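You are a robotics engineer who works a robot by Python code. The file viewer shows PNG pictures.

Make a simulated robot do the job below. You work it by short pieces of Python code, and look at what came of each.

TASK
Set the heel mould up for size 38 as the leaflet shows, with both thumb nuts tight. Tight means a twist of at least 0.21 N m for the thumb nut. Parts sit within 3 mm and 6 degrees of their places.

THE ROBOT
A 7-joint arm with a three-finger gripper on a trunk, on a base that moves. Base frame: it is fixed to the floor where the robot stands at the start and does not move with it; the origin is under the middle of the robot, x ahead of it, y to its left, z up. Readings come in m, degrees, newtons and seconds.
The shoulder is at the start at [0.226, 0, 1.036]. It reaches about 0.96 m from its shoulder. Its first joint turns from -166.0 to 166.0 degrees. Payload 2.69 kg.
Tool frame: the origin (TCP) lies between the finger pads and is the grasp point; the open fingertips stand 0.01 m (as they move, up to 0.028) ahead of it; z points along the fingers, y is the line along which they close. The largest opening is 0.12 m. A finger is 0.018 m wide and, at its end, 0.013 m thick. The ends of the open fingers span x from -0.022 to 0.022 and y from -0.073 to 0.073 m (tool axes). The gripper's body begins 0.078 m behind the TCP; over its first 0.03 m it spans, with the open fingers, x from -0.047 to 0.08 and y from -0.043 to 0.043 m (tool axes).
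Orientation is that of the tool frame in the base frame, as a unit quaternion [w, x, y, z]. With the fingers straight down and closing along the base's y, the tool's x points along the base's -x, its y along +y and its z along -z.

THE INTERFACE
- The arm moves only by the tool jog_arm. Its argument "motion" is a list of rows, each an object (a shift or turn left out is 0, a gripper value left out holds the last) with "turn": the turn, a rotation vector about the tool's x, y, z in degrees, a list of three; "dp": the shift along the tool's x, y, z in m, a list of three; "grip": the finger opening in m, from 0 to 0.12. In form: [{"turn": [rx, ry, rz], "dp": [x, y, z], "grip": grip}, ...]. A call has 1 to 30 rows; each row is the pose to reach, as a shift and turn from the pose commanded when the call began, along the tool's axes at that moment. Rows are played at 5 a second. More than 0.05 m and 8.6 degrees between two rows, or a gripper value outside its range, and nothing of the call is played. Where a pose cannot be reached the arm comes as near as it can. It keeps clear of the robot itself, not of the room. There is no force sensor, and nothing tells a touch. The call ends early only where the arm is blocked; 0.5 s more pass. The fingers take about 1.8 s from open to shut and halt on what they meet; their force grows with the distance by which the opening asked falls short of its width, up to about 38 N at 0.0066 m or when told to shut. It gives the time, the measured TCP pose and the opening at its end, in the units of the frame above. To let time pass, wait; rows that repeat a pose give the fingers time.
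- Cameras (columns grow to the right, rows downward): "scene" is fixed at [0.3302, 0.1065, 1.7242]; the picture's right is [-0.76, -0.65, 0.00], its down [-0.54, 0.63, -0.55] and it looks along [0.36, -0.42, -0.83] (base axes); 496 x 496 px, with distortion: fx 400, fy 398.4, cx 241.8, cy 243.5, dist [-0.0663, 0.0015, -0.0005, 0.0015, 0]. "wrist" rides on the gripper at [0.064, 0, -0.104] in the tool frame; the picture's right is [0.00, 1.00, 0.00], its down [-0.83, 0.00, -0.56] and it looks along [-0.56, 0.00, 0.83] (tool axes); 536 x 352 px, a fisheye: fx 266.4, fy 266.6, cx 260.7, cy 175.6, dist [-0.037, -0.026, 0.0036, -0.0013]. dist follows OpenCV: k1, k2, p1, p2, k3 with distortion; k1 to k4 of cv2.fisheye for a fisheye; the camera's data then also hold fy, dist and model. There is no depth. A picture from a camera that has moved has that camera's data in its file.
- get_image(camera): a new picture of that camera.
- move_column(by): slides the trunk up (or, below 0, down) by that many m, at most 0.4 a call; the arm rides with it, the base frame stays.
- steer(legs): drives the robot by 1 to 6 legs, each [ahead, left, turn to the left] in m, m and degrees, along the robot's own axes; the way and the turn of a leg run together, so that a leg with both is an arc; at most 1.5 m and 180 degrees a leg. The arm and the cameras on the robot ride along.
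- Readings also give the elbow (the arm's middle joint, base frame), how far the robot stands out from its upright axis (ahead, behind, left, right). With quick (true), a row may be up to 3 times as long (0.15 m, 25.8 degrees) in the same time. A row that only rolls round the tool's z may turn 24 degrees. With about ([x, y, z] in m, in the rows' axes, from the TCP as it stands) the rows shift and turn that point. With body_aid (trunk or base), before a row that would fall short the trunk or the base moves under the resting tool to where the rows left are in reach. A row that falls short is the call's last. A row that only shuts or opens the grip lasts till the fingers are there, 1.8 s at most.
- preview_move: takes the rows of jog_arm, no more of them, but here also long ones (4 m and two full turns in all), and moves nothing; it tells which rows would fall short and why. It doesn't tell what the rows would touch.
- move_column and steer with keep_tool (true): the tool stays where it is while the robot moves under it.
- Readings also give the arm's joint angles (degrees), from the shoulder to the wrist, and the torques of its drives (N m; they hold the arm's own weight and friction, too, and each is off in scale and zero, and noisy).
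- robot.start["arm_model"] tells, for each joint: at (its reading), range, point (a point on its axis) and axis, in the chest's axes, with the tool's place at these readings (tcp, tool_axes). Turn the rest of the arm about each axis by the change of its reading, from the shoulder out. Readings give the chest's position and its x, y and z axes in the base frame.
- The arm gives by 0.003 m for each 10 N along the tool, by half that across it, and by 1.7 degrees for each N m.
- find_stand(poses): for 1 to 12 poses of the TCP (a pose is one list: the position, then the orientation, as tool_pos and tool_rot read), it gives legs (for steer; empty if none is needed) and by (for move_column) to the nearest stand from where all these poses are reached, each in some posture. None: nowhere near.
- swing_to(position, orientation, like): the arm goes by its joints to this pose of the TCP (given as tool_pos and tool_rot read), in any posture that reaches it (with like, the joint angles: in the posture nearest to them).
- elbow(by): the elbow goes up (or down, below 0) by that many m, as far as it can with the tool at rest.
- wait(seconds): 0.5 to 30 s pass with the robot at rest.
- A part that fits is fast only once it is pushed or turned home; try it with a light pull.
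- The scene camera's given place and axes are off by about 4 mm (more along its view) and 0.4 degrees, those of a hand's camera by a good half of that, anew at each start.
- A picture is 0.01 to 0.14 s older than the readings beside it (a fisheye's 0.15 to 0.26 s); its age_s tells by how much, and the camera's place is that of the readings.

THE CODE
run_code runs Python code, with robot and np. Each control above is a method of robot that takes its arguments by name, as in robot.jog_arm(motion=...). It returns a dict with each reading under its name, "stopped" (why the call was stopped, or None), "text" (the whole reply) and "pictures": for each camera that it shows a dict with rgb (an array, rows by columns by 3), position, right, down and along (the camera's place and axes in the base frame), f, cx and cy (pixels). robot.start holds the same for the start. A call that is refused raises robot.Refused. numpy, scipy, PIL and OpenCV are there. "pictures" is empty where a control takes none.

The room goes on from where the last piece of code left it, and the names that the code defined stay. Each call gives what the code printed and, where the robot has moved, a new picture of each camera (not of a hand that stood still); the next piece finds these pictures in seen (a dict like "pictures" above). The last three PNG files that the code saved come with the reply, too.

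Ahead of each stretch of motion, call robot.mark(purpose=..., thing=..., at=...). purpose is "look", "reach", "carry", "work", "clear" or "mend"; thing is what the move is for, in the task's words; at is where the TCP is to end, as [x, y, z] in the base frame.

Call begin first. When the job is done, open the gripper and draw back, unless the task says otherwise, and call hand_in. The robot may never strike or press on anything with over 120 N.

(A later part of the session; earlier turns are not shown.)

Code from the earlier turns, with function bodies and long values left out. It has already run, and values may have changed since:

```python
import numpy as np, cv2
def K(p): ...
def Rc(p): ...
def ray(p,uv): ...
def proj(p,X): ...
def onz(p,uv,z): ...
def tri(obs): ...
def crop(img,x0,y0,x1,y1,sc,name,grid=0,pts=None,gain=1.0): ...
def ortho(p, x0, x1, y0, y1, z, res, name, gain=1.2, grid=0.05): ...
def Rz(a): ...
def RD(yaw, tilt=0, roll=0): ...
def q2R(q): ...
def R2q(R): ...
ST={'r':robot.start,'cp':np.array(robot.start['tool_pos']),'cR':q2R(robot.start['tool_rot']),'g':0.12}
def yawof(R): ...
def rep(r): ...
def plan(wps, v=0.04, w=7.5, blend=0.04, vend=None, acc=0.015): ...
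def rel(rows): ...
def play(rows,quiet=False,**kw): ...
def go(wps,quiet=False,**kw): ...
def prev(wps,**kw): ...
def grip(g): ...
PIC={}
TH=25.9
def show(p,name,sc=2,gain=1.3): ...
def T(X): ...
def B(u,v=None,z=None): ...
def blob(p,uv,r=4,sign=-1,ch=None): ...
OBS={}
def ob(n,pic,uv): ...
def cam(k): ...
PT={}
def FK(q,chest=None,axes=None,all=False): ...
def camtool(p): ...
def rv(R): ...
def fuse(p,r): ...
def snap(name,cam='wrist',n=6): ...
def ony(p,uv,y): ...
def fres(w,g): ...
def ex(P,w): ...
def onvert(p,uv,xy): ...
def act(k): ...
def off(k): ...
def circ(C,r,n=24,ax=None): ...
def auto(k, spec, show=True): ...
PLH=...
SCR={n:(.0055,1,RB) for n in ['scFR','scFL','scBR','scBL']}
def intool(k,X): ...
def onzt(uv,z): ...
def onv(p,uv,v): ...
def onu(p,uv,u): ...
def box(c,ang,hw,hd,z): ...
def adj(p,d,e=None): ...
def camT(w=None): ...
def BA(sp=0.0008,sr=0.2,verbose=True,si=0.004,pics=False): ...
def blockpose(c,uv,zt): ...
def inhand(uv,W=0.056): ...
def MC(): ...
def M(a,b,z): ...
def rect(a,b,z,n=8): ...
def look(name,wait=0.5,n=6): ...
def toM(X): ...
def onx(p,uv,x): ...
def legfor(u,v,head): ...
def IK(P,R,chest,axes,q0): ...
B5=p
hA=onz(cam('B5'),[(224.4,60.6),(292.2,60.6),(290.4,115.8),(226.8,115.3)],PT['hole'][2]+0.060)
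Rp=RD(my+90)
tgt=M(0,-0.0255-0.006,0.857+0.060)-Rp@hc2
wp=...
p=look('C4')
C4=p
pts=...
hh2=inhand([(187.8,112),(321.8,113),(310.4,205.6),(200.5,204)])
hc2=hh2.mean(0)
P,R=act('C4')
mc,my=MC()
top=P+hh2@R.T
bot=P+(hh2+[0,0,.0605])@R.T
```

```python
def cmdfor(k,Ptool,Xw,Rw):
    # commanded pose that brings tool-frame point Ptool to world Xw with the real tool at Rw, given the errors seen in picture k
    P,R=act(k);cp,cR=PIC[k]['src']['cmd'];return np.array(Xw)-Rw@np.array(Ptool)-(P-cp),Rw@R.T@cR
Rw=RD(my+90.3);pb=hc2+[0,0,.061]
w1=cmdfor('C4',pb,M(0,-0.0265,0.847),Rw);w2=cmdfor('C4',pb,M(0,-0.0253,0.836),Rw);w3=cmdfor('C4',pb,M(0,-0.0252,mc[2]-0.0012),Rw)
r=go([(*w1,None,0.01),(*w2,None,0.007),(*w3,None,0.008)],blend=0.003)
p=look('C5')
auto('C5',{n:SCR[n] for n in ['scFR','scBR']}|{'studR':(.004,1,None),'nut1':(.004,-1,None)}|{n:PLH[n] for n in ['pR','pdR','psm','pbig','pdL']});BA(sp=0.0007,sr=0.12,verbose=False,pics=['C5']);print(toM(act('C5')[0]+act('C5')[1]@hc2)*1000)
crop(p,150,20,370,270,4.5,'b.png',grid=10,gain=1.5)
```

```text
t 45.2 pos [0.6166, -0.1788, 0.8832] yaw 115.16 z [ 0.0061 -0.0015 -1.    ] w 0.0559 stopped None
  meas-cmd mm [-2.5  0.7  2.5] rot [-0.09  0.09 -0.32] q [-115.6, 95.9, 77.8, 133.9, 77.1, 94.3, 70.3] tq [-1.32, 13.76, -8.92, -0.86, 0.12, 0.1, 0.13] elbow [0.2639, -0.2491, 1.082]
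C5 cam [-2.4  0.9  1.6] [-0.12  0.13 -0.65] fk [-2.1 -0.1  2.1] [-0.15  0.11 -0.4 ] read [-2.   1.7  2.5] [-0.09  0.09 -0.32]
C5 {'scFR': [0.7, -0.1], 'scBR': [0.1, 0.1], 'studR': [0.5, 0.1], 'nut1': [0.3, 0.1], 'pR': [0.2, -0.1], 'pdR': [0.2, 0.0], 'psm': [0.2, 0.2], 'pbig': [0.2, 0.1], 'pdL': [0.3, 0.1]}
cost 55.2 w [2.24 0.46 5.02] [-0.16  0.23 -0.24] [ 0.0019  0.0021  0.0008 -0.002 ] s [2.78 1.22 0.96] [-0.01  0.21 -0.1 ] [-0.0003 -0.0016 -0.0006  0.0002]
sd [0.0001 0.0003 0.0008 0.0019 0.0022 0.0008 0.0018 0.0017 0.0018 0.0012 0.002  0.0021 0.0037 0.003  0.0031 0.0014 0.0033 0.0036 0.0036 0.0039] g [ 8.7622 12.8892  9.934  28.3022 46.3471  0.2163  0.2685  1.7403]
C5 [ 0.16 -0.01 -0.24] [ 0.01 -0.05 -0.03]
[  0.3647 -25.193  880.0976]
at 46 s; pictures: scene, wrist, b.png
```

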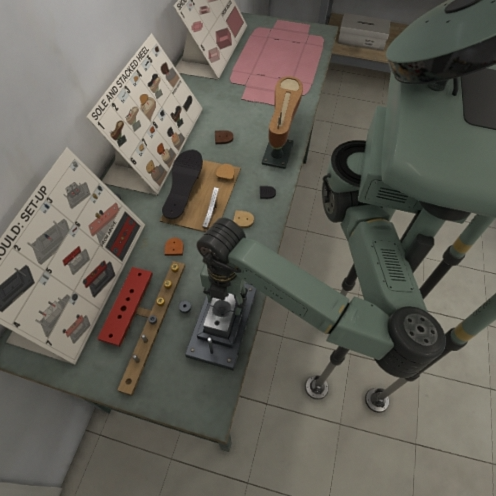

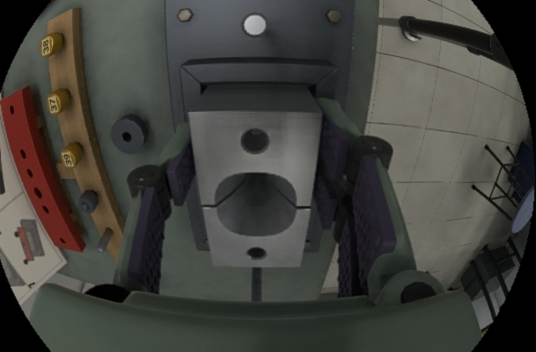

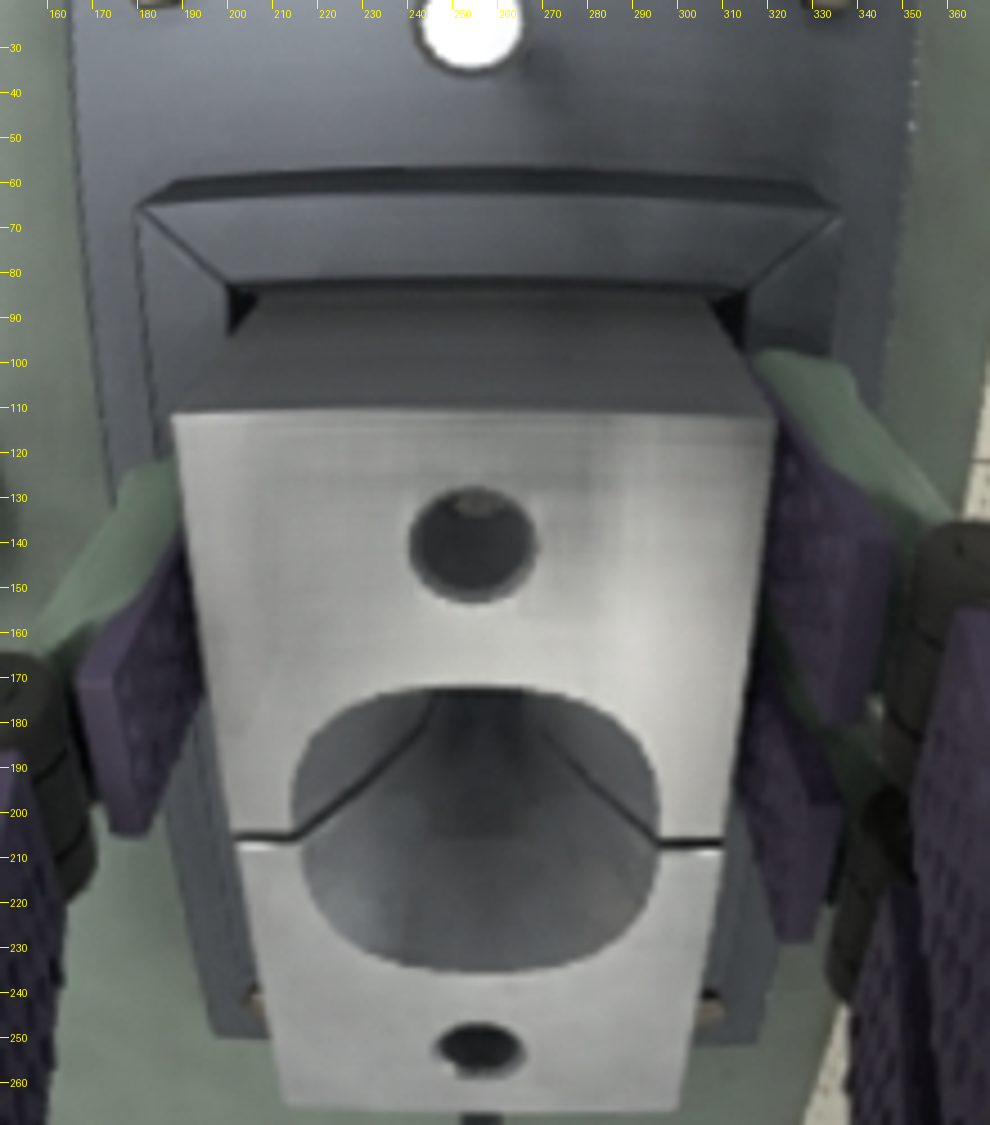

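```python
C5=p
ct=camT();hcen=onz(ct,(254.5,140.5),hh2[0,2]);print(hcen*1000,onz(ct,[(240,140.5),(269,140.5),(242.2,140.5),(266.8,140.5)],hh2[0,2])*1000)
print('depth',(onx(ct,(254.5,133.8),hcen[0]-0.0055)-hcen)*1000)
print('holes',toM(act('C5')[0]+act('C5')[1]@hcen)*1000,toM(onz(cam('C5'),blob(C5,(256,252.6),10.5),0.8803))*1000)
crop(PIC['A3'],60,115,190,180,9,'a.png',grid=10,gain=1.6,pts=np.r_[proj(cam('A3'),circ(PT['dow2']-[0,0,.003],.005)),proj(cam('A3'),circ(PT['dow2']-[0,0,.028],.005)),proj(cam('A3'),circ(PT['dow1']-[0,0,.003],.005))])
crop(PIC['C3'],230,120,280,160,20,'b.png',grid=10,gain=3)
print(T(PT['dow1']),T(PT['dow2']))
```

```text
[ 9.8285 -0.2801  2.4942] [[ 9.8324 -6.5081  2.4942]
 [ 9.8619  5.9305  2.4942]
 [ 9.8294 -5.5606  2.4942]
 [ 9.8544  4.9878  2.4942]]
depth [-5.5    -0.4338 18.6199]
holes [  0.5014 -36.4839 880.1447] [ -0.2392  36.6225 880.3   ]
[ 0.6385 -0.3071  0.8414] [ 0.6395 -0.2572  0.8407]
at 46 s; pictures: a.png, b.png
```

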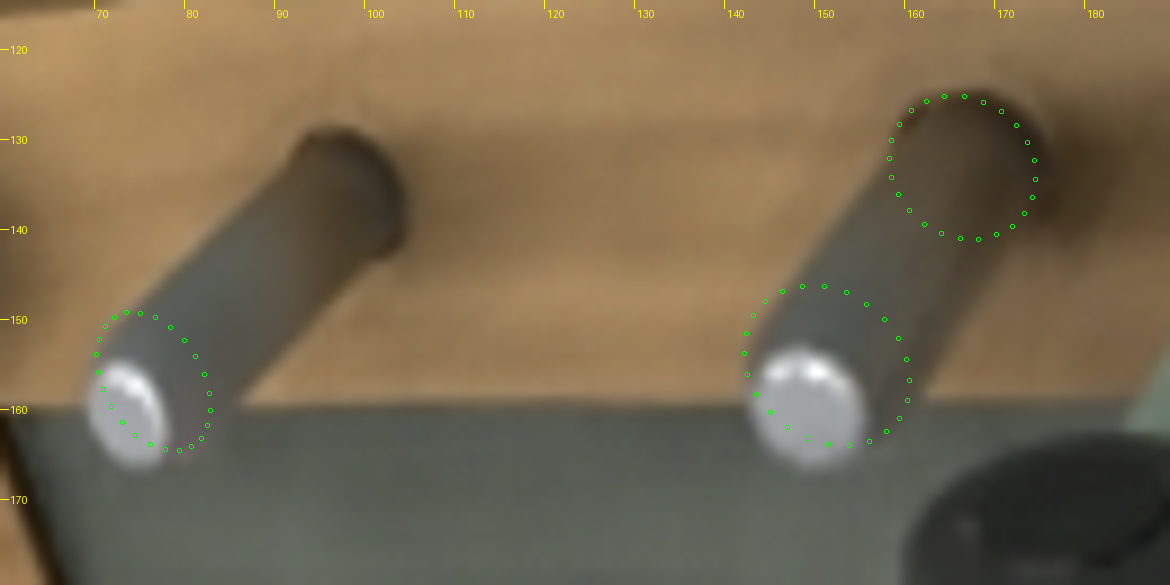

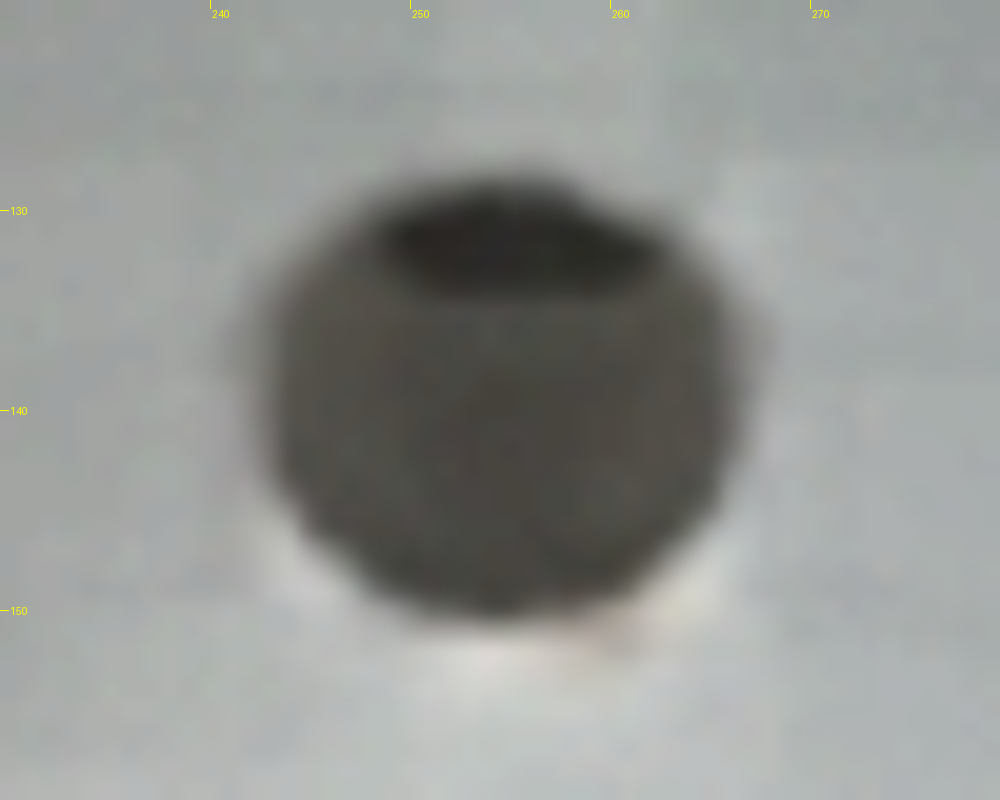

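```python
d=M(-0.0003,0.0007,0)-M(0,0,0)
c0=ST['cp'].copy()
play([(c0+d+[0,0,0.0008],ST['cR'],ST['g']),(c0+d+[0,0,0.001],ST['cR'],0.056)],quiet=True)
robot.mark(purpose='clear',thing='mould half',at=(c0+[0,0,0.06]).tolist())
play([(c0+d+[0,0,0.001],ST['cR'],0.07),(c0+d+[0,0,0.003],ST['cR'],0.074)],quiet=True)
robot.mark(purpose='reach',thing='dowel pin',at=(PT['dow1']+[0,0,0.013]).tolist())
R90=RD(my+90)
w=cmdfor('C5',[0,0,0],PT['dow1']+[0,0,0.045],R90)
r=go([(np.r_[c0[:2],0.955],ST['cR'],0.07),(B(0.61,-0.34,0.945),w[1],0.04),(*w,0.028,0.03)],blend=0.03)
p=look('D1');D1=p
auto('D1',{**PLH,'dow1':(.0035,1,None),'dow2':(.0035,1,None)})
crop(p,0,0,536,352,2.4,'a.png',grid=20,gain=1.4,pts=proj(cam('D1'),[PT[n] for n in ['dow1','dow2','pR','pL','pbig','psm','nut1','scBL','scBR','hLhole','studL']]))
```

```text
t 50.9 pos [0.7088, 0.0035, 0.8847] yaw 114.91 z [-0.0072 -0.0001 -1.    ] w 0.0276 stopped None
  meas-cmd mm [-1.9  0.8  0.2] rot [-0.45 -0.07 -0.4 ] q [-91.0, 97.2, 84.8, 93.1, 82.6, 95.2, 87.5] tq [-1.48, 18.8, -9.66, 0.2, 0.05, 0.26, 0.09] elbow [0.3903, -0.1656, 1.0859]
D1 cam [-2.7  1.2 -0.5] [-0.53  0.12 -0.66] fk [-2.9  0.5  0. ] [-0.51 -0.02 -0.36] read [-1.4  1.6  0.2] [-0.45 -0.07 -0.4 ]
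D1 {'pR': [12.8, 10.7], 'pdR': [3.5, -18.1], 'psm': [-0.6, 0.6], 'pbig': [-0.1, 0.7], 'pdL': [-0.1, 0.5], 'pL': [-0.2, 0.1], 'dow1': [-0.6, 0.9], 'dow2': [-0.3, 1.3]}
at 51 s; pictures: scene, wrist, a.png
```

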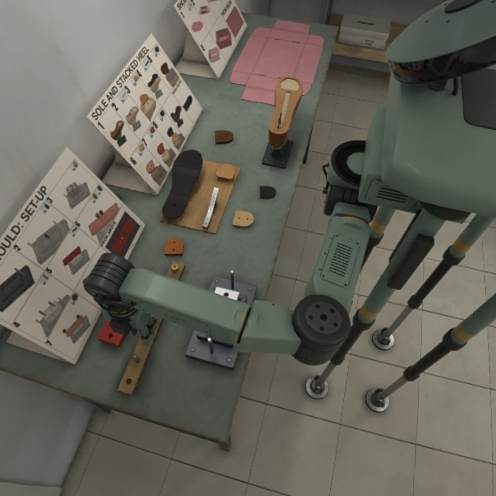

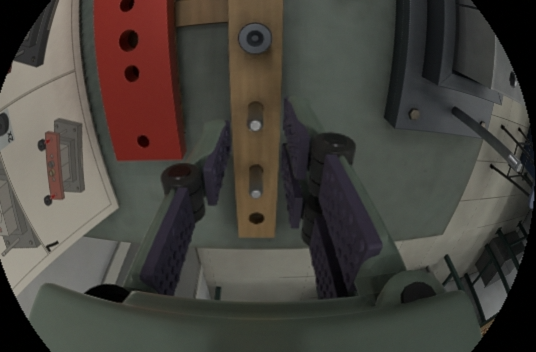

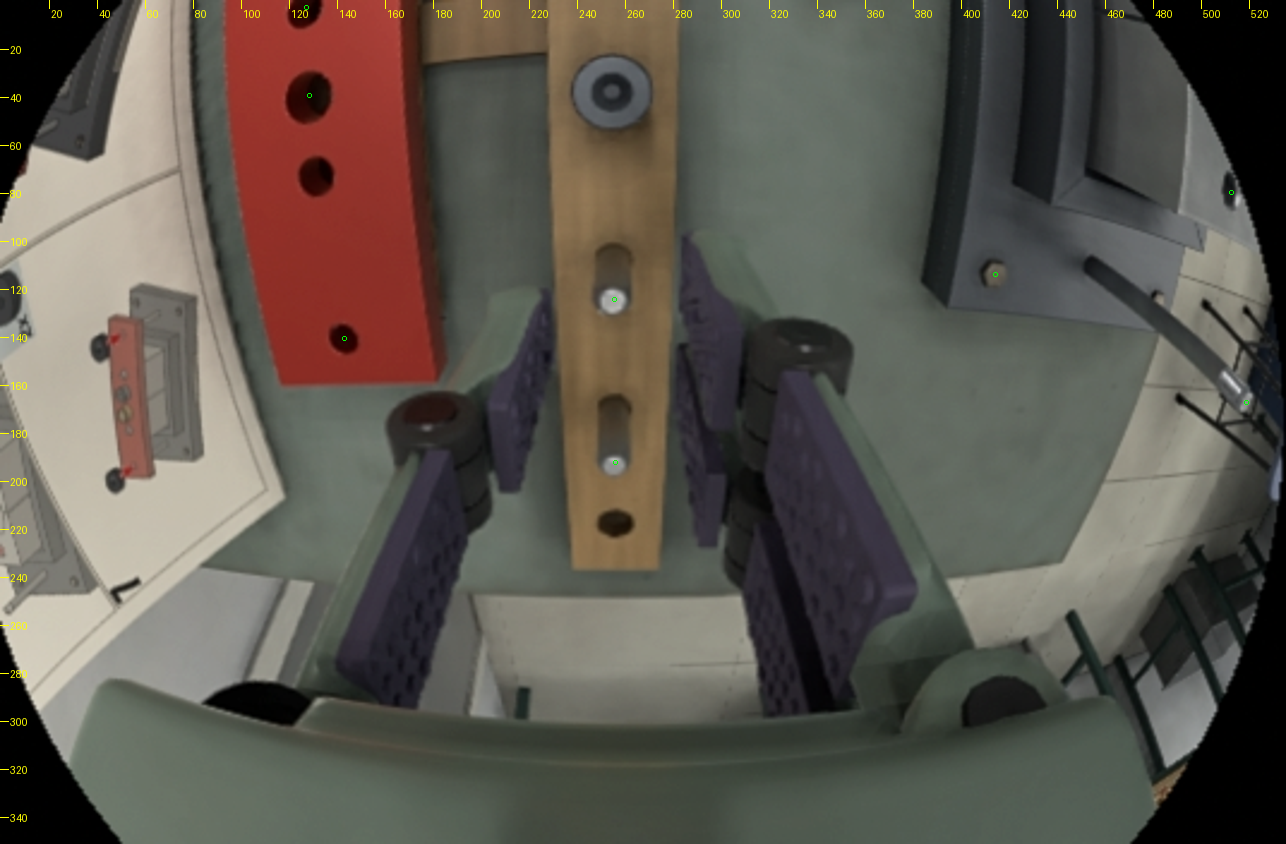

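```python
for n in ['pR','pdR','psm']: del OBS[n]['D1']
def auto(k,spec,show=True,mx=3.5):
    c=cam(k);out={}
    for n,(rad,sg,ch) in spec.items():
        uv=proj(c,PT[n]);rp=np.linalg.norm(proj(c,circ(PT[n],rad))-uv,axis=1).max()+1.2
        if not(rp+3<uv[0]<533-rp and rp+3<uv[1]<295-rp) or np.hypot(uv[0]-260.7,uv[1]-175.6)>268-rp: continue
        try: b=blob(c,uv,rp,sg,ch)
        except Exception as e: continue
        e=np.array(b)-uv
        if not np.linalg.norm(e)<mx: out[n]='rej';continue
        ob(n,k,b);out[n]=e.round(1).tolist()
    if show: print(k,out)
auto('D1',{'scBL':SCR['scBL']});ob('spr','D1',blob(D1,(254.6,37.6),4,1))
BA(sp=0.0007,sr=0.12,verbose=['dow1','dow2','spr','pL'],pics=['D1'])
print(intool('D1',PT['dow1'])*1000)
crop(D1,225,15,285,135,8,'a.png',grid=10,gain=1.6,pts=proj(cam('D1'),np.r_[circ(PT['dow1']-[0,0,.028],.005),circ(PT['spr'],.01)]))
```

```text
D1 {'scBL': [-0.2, -0.0]}
cost 59.0 w [2.26 0.47 4.91] [-0.13  0.23 -0.24] [ 0.0022  0.0021  0.0004 -0.0022] s [2.68 0.91 0.46] [-0.03  0.22 -0.11] [-0.0002 -0.0017 -0.0006  0.0001]
sd [0.0001 0.0003 0.0007 0.0019 0.0022 0.0008 0.0018 0.0016 0.0017 0.0011 0.002  0.0021 0.0036 0.0029 0.0031 0.0013 0.0033 0.0035 0.0036 0.0039] g [ 8.7686 12.898   9.9406 28.3365 46.3833  0.2565  0.282   1.746 ]
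D1 [-0.23 -0.18  0.08] [-0.02 -0.04 -0.04]
pL [ 0.7191 -0.2921  0.8263] {'A1': [-0.1, -0.0], 'S0': [-0.0, -0.0], 'B5': [-0.1, 0.1], 'C4': [-0.0, -0.1], 'D1': [0.0, 0.1]}
dow1 [ 0.6387 -0.3068  0.8416] {'A1': [-0.0, -0.1], 'S0': [0.1, 0.0], 'A2': [0.1, -0.1], 'A3': [-0.0, -0.1], 'B3': [0.5, -0.0], 'B5': [0.3, -0.1], 'D1': [0.0, -0.1]}
dow2 [ 0.6394 -0.2568  0.8413] {'A1': [0.2, 0.2], 'S0': [0.1, 0.0], 'A2': [-0.0, -0.0], 'A3': [0.1, 0.1], 'D1': [0.1, -0.2]}
spr [ 0.638  -0.3571  0.8298] {'A1': [-0.1, 0.3], 'S0': [-0.2, 0.1], 'A2': [0.4, 0.3], 'D1': [0.4, -0.1]}
[-0.1839 -0.9104 42.9501]
at 51 s; pictures: a.png
```

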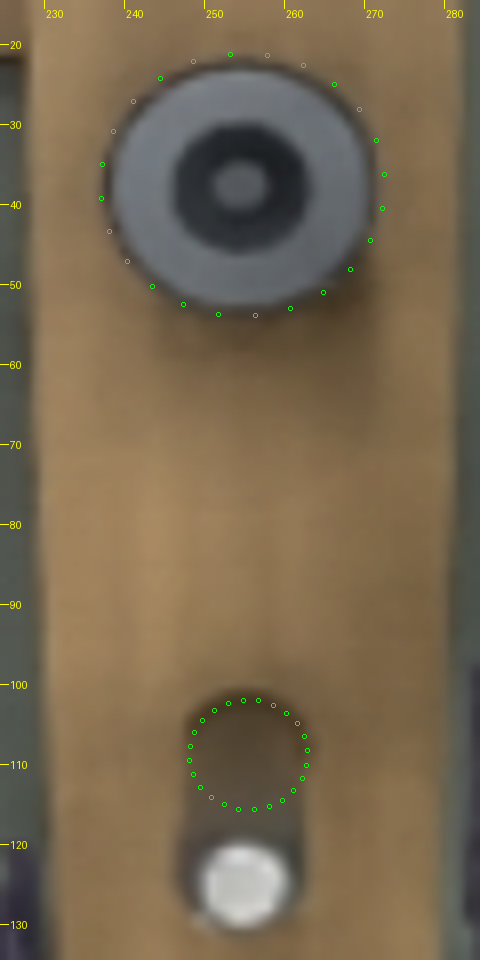

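```python
w=cmdfor('D1',[0,0.0011,0.0125],PT['dow1'],R90)
r=go([(*w,0.02)],v=0.018,quiet=True)
r=grip(0.005)
p=look('D2');D2=p
crop(p,210,90,310,190,10,'a.png',grid=10,gain=2,pts=proj(camT(),np.r_[circ([0,.0011,.0125],.0033),circ([0,.0011,.041],.005)]))
```

```text
t 53.3 pos [0.7088, 0.0049, 0.8539] yaw 114.81 z [-0.0012  0.0055 -1.    ] w 0.0077 stopped None
  meas-cmd mm [-3.4  1.3 -0.2] rot [-0.39 -0.28 -0.3 ] q [-91.3, 95.0, 87.1, 94.0, 85.1, 92.6, 87.2] tq [-1.43, 19.14, -9.84, -0.23, 0.06, 0.34, 0.11] elbow [0.3895, -0.1616, 1.0695]
D2 cam [-2.5  2.1 -0.2] [-0.5  -0.13 -0.51] fk [-3.  1. -0.] [-0.51 -0.27 -0.36] read [-2.5  2.6 -0.2] [-0.49 -0.22 -0.3 ]
at 54 s; pictures: scene, wrist, a.png
```

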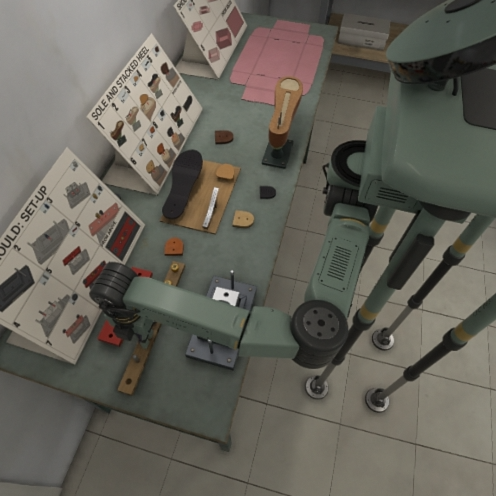

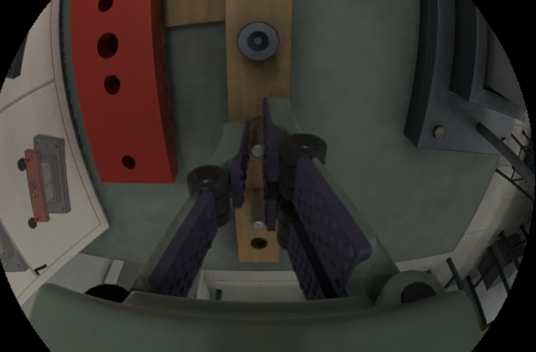

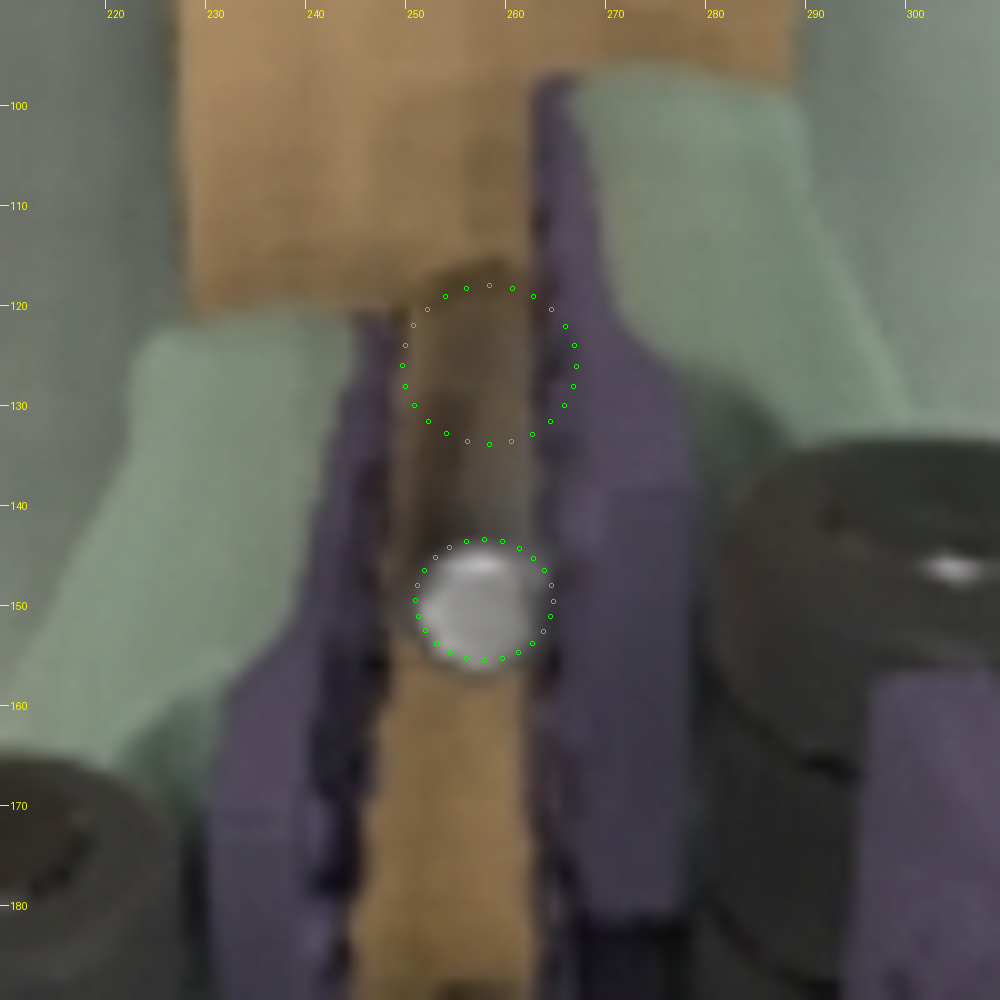

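```python
hL=PT['hLhole'].copy()
robot.mark(purpose='carry',thing='dowel pin',at=(hL+[0,0,0.034]).tolist())
w=cmdfor('C4',[0,0.0011,0.054],hL+[0,0,0.009],R90)
r=go([(ST['cp']+[0,0,0.025],ST['cR'],None,0.02),(np.r_[ST['cp'][:2],0.975],ST['cR'],None),(np.r_[w[0][:2],0.975],w[1],None),(*w,None,0.02)],blend=0.03)
p=look('D3');D3=p
ALL={**SCR,**PLH,'studR':(.004,1,None),'nut1':(.004,-1,None)}
auto('D3',ALL)
crop(p,0,0,536,352,2.4,'a.png',grid=20,gain=1.4,pts=[OBS[n]['D3'] for n in OBS if 'D3' in OBS[n]])
crop(p,210,80,310,180,10,'b.png',grid=10,gain=1.6,pts=np.r_[proj(camT(),np.r_[circ([0,.0011,.0125],.0033),circ([0,.0011,.051],.005)]),proj(cam('D3'),circ(hL,.0062))])
```

```text
t 56.5 pos [0.5914, -0.1212, 0.9433] yaw 114.75 z [-0.0011 -0.0017 -1.    ] w 0.0077 stopped None
  meas-cmd mm [-1.9  0.4  0.9] rot [-0.51 -0.08 -0.22] q [-117.3, 103.4, 74.0, 121.7, 70.1, 96.2, 82.9] tq [-1.42, 13.42, -8.72, -2.05, 0.09, 0.3, 0.24] elbow [0.265, -0.2623, 1.126]
D3 cam [-2.5  1.8  0.8] [-0.44 -0.02 -0.48] fk [-2.8  0.7  0.3] [-0.51 -0.13 -0.2 ] read [-1.6  1.3  1.1] [-0.51 -0.08 -0.22]
D3 {'scFL': [-0.7, 1.0], 'scBL': [0.1, 0.8], 'pR': [0.1, 0.6], 'pdR': [0.3, 0.7], 'psm': [0.3, 0.6], 'pbig': [0.4, 0.7], 'pdL': [0.5, 0.5], 'pL': [0.5, 0.5], 'nut1': [0.4, 1.0]}
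at 57 s; pictures: scene, wrist, a.png, b.png
```

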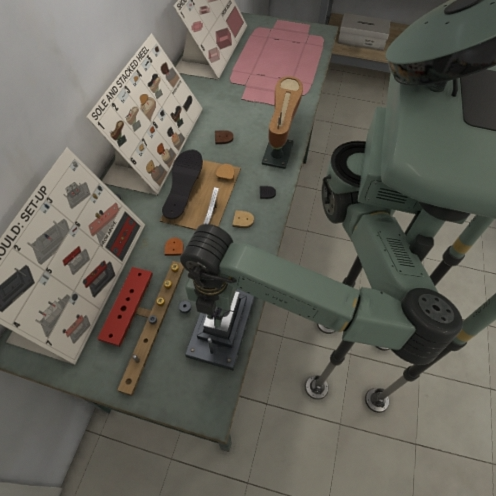

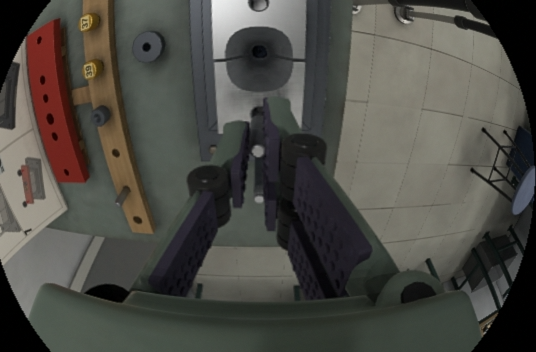

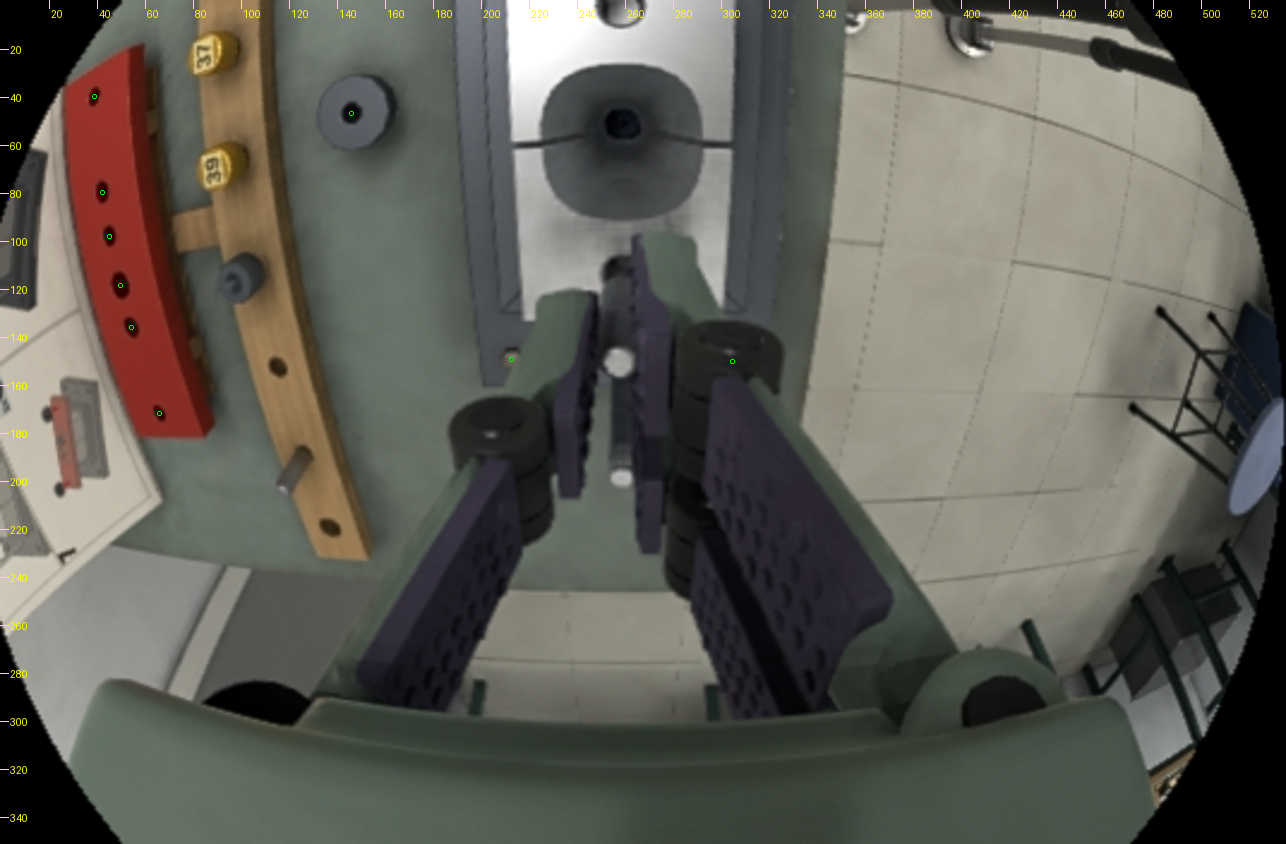

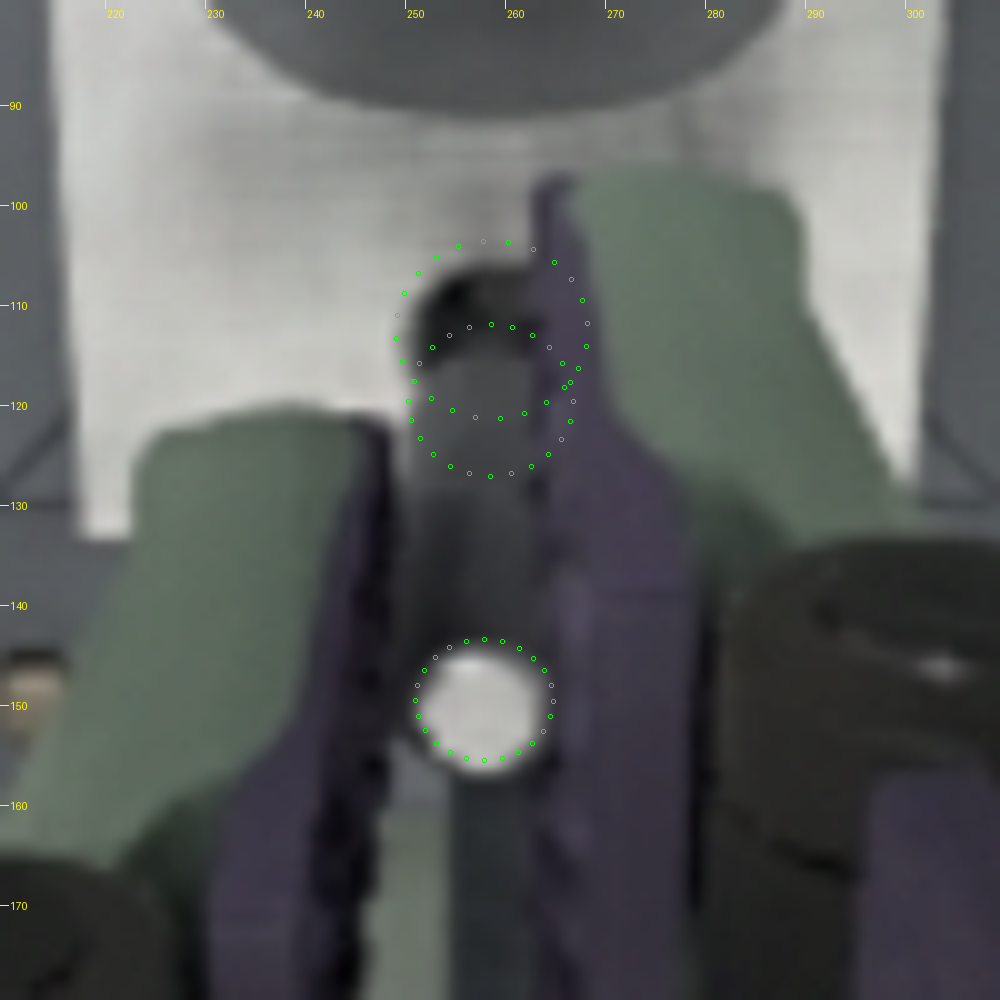

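```python
del OBS['scFL']['D3']
ob('studL','D3',blob(D3,(258.3,198.5),5,1))
BA(sp=0.0007,sr=0.12,verbose=['studL'],pics=['D3'])
hL=PT['hLhole'].copy();ht=intool('D3',hL);print('hole',ht*1000,'edge',onz(camT(),(258,106.2),ht[2])*1000,onz(camT(),(250.4,113),ht[2])*1000)
print('pin top',onz(camT(),(257.6,150.6),.0125)*1000,'bot edge',onz(camT(),(258,112.6),.050)*1000)
print(toM(onz(cam('D3'),[(213.5,60.4),(303.8,60.4),(217.6,133.2)],0.8803))*1000)
crop(D3,200,0,320,100,9,'a.png',grid=10,gain=1.5)
```

```text
cost 61.4 w [2.27 0.46 4.67] [-0.13  0.23 -0.24] [ 0.0024  0.0022  0.0002 -0.0023] s [2.59 0.95 0.23] [-0.03  0.22 -0.11] [-0.0002 -0.0016 -0.0005  0.0001]
sd [0.0001 0.0003 0.0007 0.0018 0.0021 0.0008 0.0017 0.0016 0.0017 0.001  0.002  0.0021 0.0036 0.0029 0.0031 0.0013 0.0033 0.0035 0.0036 0.0039] g [ 8.785  12.9208  9.945  28.3796 46.4559  0.3552  0.3113  1.7615]
D3 [ 0.15 -0.78 -0.13] [ 0.01 -0.04  0.01]
studL [ 0.4783 -0.3181  0.9062] {'A1': [0.1, 0.4], 'S0': [0.1, 0.1], 'A5': [-0.1, 0.0], 'B3': [-0.2, -0.0], 'B5': [-0.1, -0.1], 'D3': [-0.1, -0.1]}
hole [-0.681   1.3188 62.5383] edge [ 4.7777  0.6072 62.5383] [ 0.0578 -4.309  62.5383]
pin top [-0.5385  0.9298 12.5   ] bot edge [ 5.0086  0.7387 50.    ]
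[[ 27.6162   0.2508 880.3   ]
 [-27.4855   0.2471 880.3   ]
 [ 27.8269  50.3975 880.3   ]]
at 57 s; pictures: a.png
```

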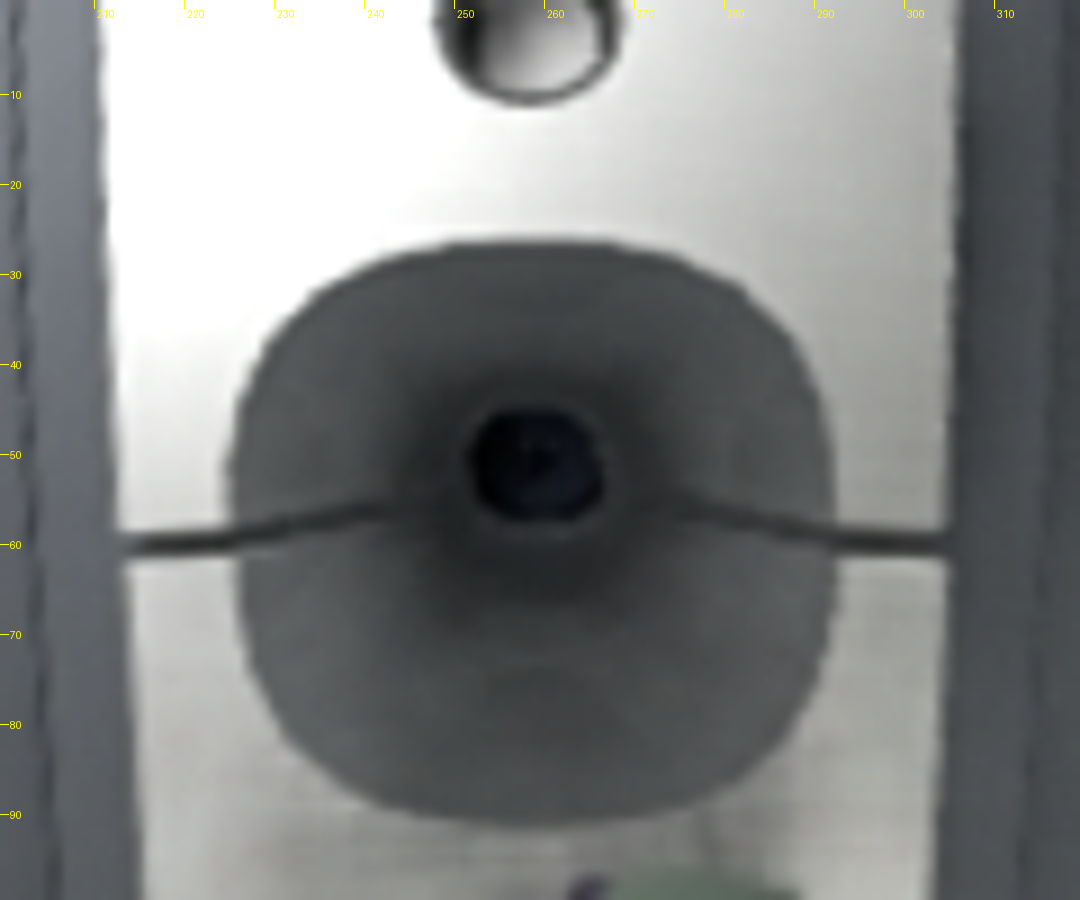

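```python
def insert(k,ptool,hole,depth,Rw=None,v=0.007):
    Rw=act(k)[1] if Rw is None else Rw
    w1=cmdfor(k,ptool,hole+[0,0,0.003],Rw);w2=cmdfor(k,ptool,hole-[0,0,depth],Rw)
    return go([(*w1,None,0.008),(*w2,None,v)],blend=0.002)
r=insert('D3',[-0.0002,0.001,0.0535],hL,0.0195)
p=look('D4');D4=p
crop(p,210,80,310,180,10,'b.png',grid=10,gain=1.6,pts=proj(camT(),np.r_[circ([0,.0011,.0125],.0033)]))
```

```text
t 58.1 pos [0.5902, -0.1215, 0.9135] yaw 114.75 z [-0.0011 -0.0017 -1.    ] w 0.0077 stopped None
  meas-cmd mm [-2.6 -0.2 -0.3] rot [-0.51 -0.08 -0.22] q [-117.4, 101.4, 77.3, 123.2, 73.4, 94.2, 82.5] tq [-1.58, 14.7, -8.26, -1.38, 0.1, 0.15, 0.22] elbow [0.2585, -0.261, 1.1157]
D4 cam [-0.9  0.6  1.5] [-0.41 -0.14 -0.43] fk [-2.5  1.3  0.3] [-0.5  -0.17 -0.2 ] read [-2.5  1.  -0.5] [-0.51 -0.08 -0.22]
at 59 s; pictures: scene, wrist, b.png
```

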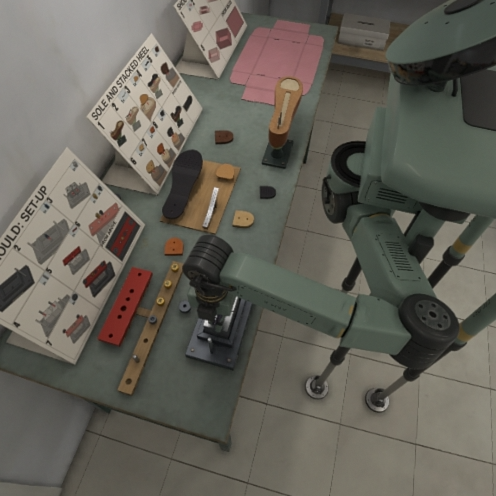

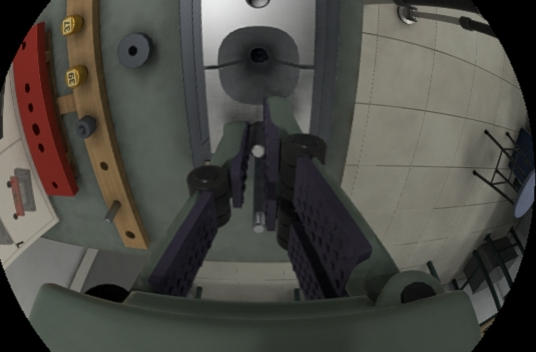

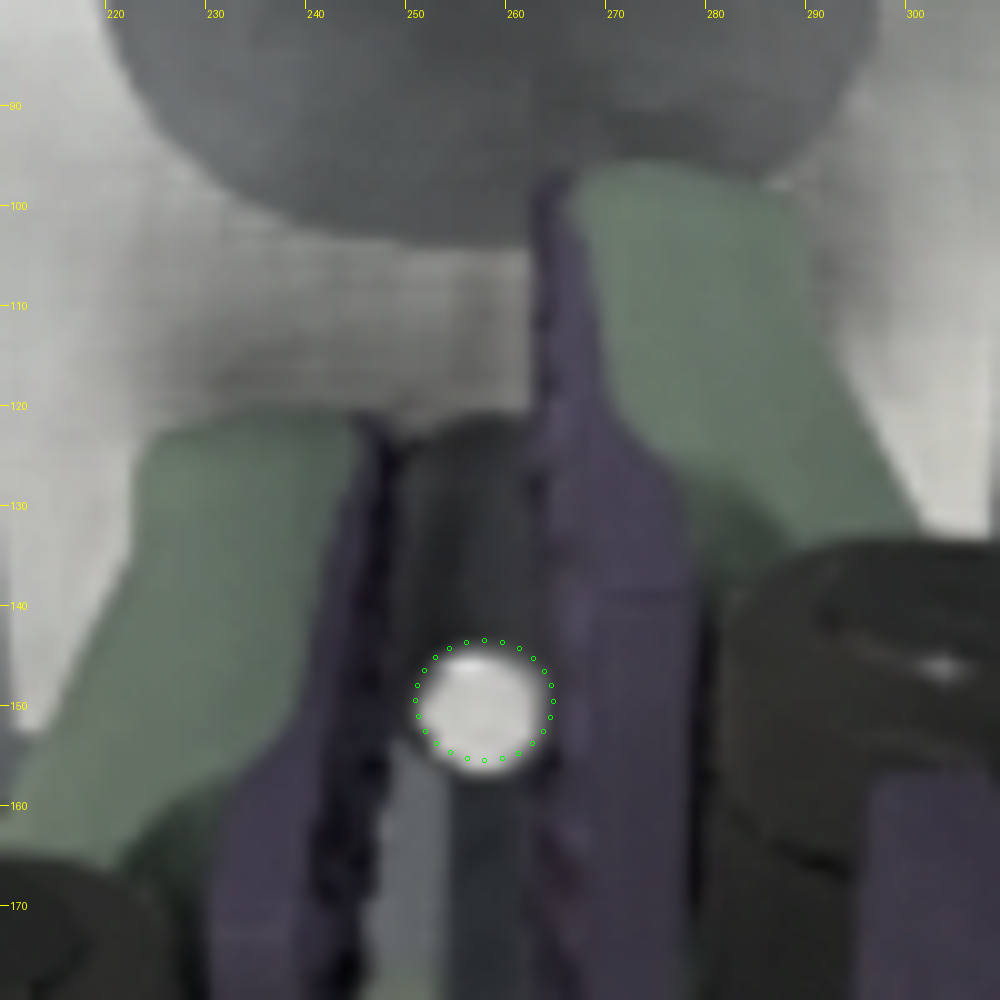

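```python
robot.mark(purpose='clear',thing='dowel pin',at=(ST['cp']+[0,0,0.045]).tolist())
play([(ST['cp'],ST['cR'],0.02)],quiet=True)
robot.mark(purpose='reach',thing='dowel pin',at=(PT['dow2']+[0,0,0.013]).tolist())
w=cmdfor('D1',[0,0.0011,0.0125],PT['dow2'],R90)
r=go([(np.r_[ST['cp'][:2],0.962],ST['cR'],0.024),(np.r_[w[0][:2],0.94],w[1],0.026),(w[0]+[0,0,0.03],w[1],0.026),(*w,0.022,0.015)],blend=0.025)
p=look('D5');D5=p
auto('D5',{n:PLH[n] for n in ['pdL','pL']}|{'scBL':SCR['scBL']})
u=blob(p,proj(cam('D5'),PT['dow2']),7.5,1);print(u,onz(camT(),u,.0125)*1000)
crop(p,210,80,310,180,10,'b.png',grid=10,gain=1.6,pts=proj(camT(),np.r_[circ([0,.0011,.0125],.0033)]))
```

```text
t 61.7 pos [0.6891, 0.0495, 0.8533] yaw 114.75 z [ 0.0034 -0.0022 -1.    ] w 0.0214 stopped None
  meas-cmd mm [-2.   0.6 -0.7] rot [-0.34  0.22 -0.24] q [-90.3, 97.0, 89.7, 84.6, 82.9, 91.0, 95.9] tq [-1.77, 20.72, -9.38, -0.13, 0.11, 0.17, 0.07] elbow [0.3943, -0.1656, 1.0778]
D5 cam [-2.2  1.5  0.9] [-0.45  0.17 -0.36] fk [-3.1  2.3  0.5] [-0.41  0.09 -0.19] read [-1.4  1.3 -0.3] [-0.34  0.22 -0.24]
D5 {'pL': [-0.5, -1.1], 'scBL': [0.6, -0.7]}
(np.float64(258.52), np.float64(147.84)) [ 0.9691  1.3716 12.5   ]
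at 62 s; pictures: scene, wrist, b.png
```

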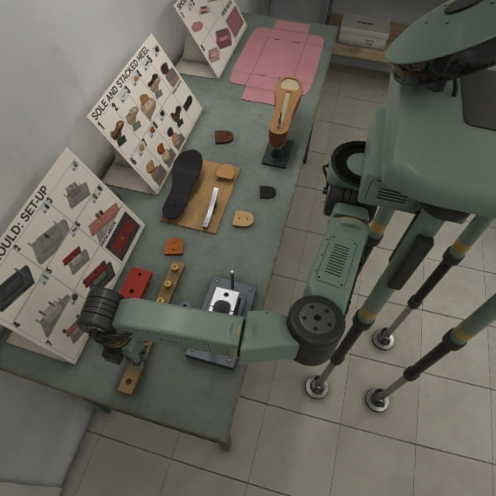

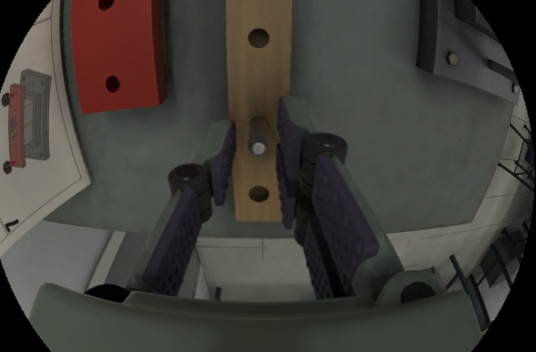

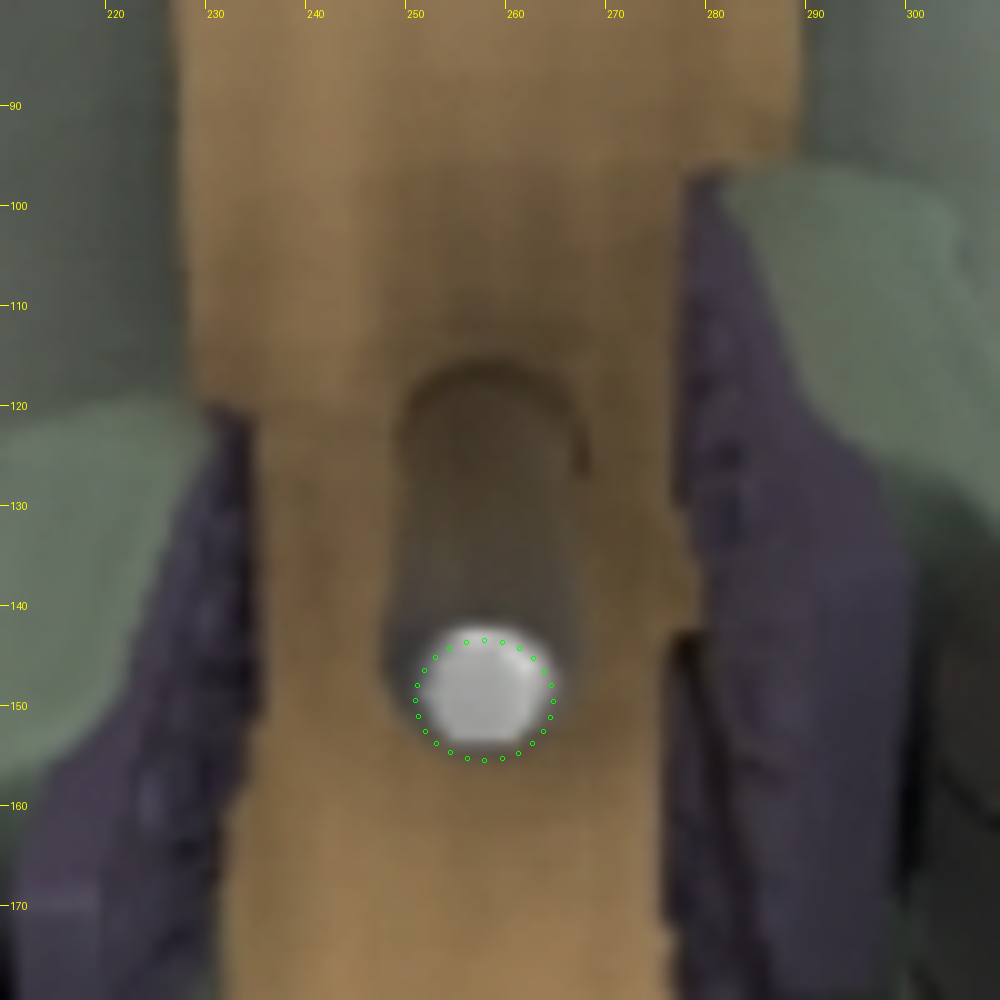

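```python
r=play([(ST['cp']+ST['cR']@[0.0006,0,0],ST['cR'],0.012)],quiet=True)
r=grip(0.005)
assert 0.007<r['width']<0.0085
hR=M(0.0003,-0.0363,0.8803)
robot.mark(purpose='carry',thing='dowel pin',at=(hR+[0,0,0.034]).tolist())
w=cmdfor('D3',[0,0.0011,0.054],hR+[0,0,0.011],R90)
r=go([(ST['cp']+[0,0,0.025],ST['cR'],None,0.02),(np.r_[ST['cp'][:2],0.975],ST['cR'],None),(np.r_[w[0][:2],0.978],w[1],None),(*w,None,0.02)],blend=0.03)
p=look('D6');D6=p
auto('D6',{k:v for k,v in ALL.items() if k not in('scFL','scBL')})
crop(p,0,0,536,352,2.4,'a.png',grid=20,gain=1.4,pts=[OBS[n]['D6'] for n in OBS if 'D6' in OBS[n]])
crop(p,210,80,310,180,10,'b.png',grid=10,gain=1.6,pts=np.r_[proj(camT(),np.r_[circ([0,.0011,.0125],.0033),circ([0,.0011,.051],.005)]),proj(cam('D6'),circ(hR,.0054))])
```

```text
t 63.4 pos [0.6891, 0.049, 0.854] yaw 114.75 z [ 0.0034 -0.0022 -1.    ] w 0.0076 stopped None
  meas-cmd mm [-2.2  0.7  0. ] rot [-0.34  0.22 -0.24] q [-90.3, 97.0, 89.6, 84.8, 82.9, 91.0, 95.7] tq [-0.76, 20.23, -9.96, 0.1, 0.05, 0.28, 0.16] elbow [0.3943, -0.1656, 1.0778]
t 66.4 pos [0.6223, -0.1859, 0.9461] yaw 114.75 z [ 0.0034 -0.0022 -1.    ] w 0.0071 stopped None
  meas-cmd mm [-1.8  1.2  1.5] rot [-0.32  0.1  -0.11] q [-115.8, 104.3, 70.4, 131.2, 66.3, 94.6, 71.4] tq [-0.8, 12.01, -7.18, -2.21, 0.08, 0.11, 0.25] elbow [0.2693, -0.2559, 1.1376]
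D6 cam [-1.8  0.4  1.7] [-0.41  0.17 -0.28] fk [-0.6  0.9  1.2] [-0.33 -0.01 -0.08] read [-0.7  2.   1.6] [-0.32  0.1  -0.11]
D6 {'scFR': [-0.8, -0.1], 'scBR': [-1.1, -0.1], 'pR': [-0.6, 0.1], 'pdR': [-0.5, -0.0], 'psm': [-0.5, 0.2], 'pbig': [-0.4, 0.2], 'pdL': [-0.5, 0.0], 'pL': [-0.5, -0.0], 'studR': [-1.3, -0.2], 'nut1': [-0.8, 0.1]}
at 67 s; pictures: scene, wrist, a.png, b.png
```

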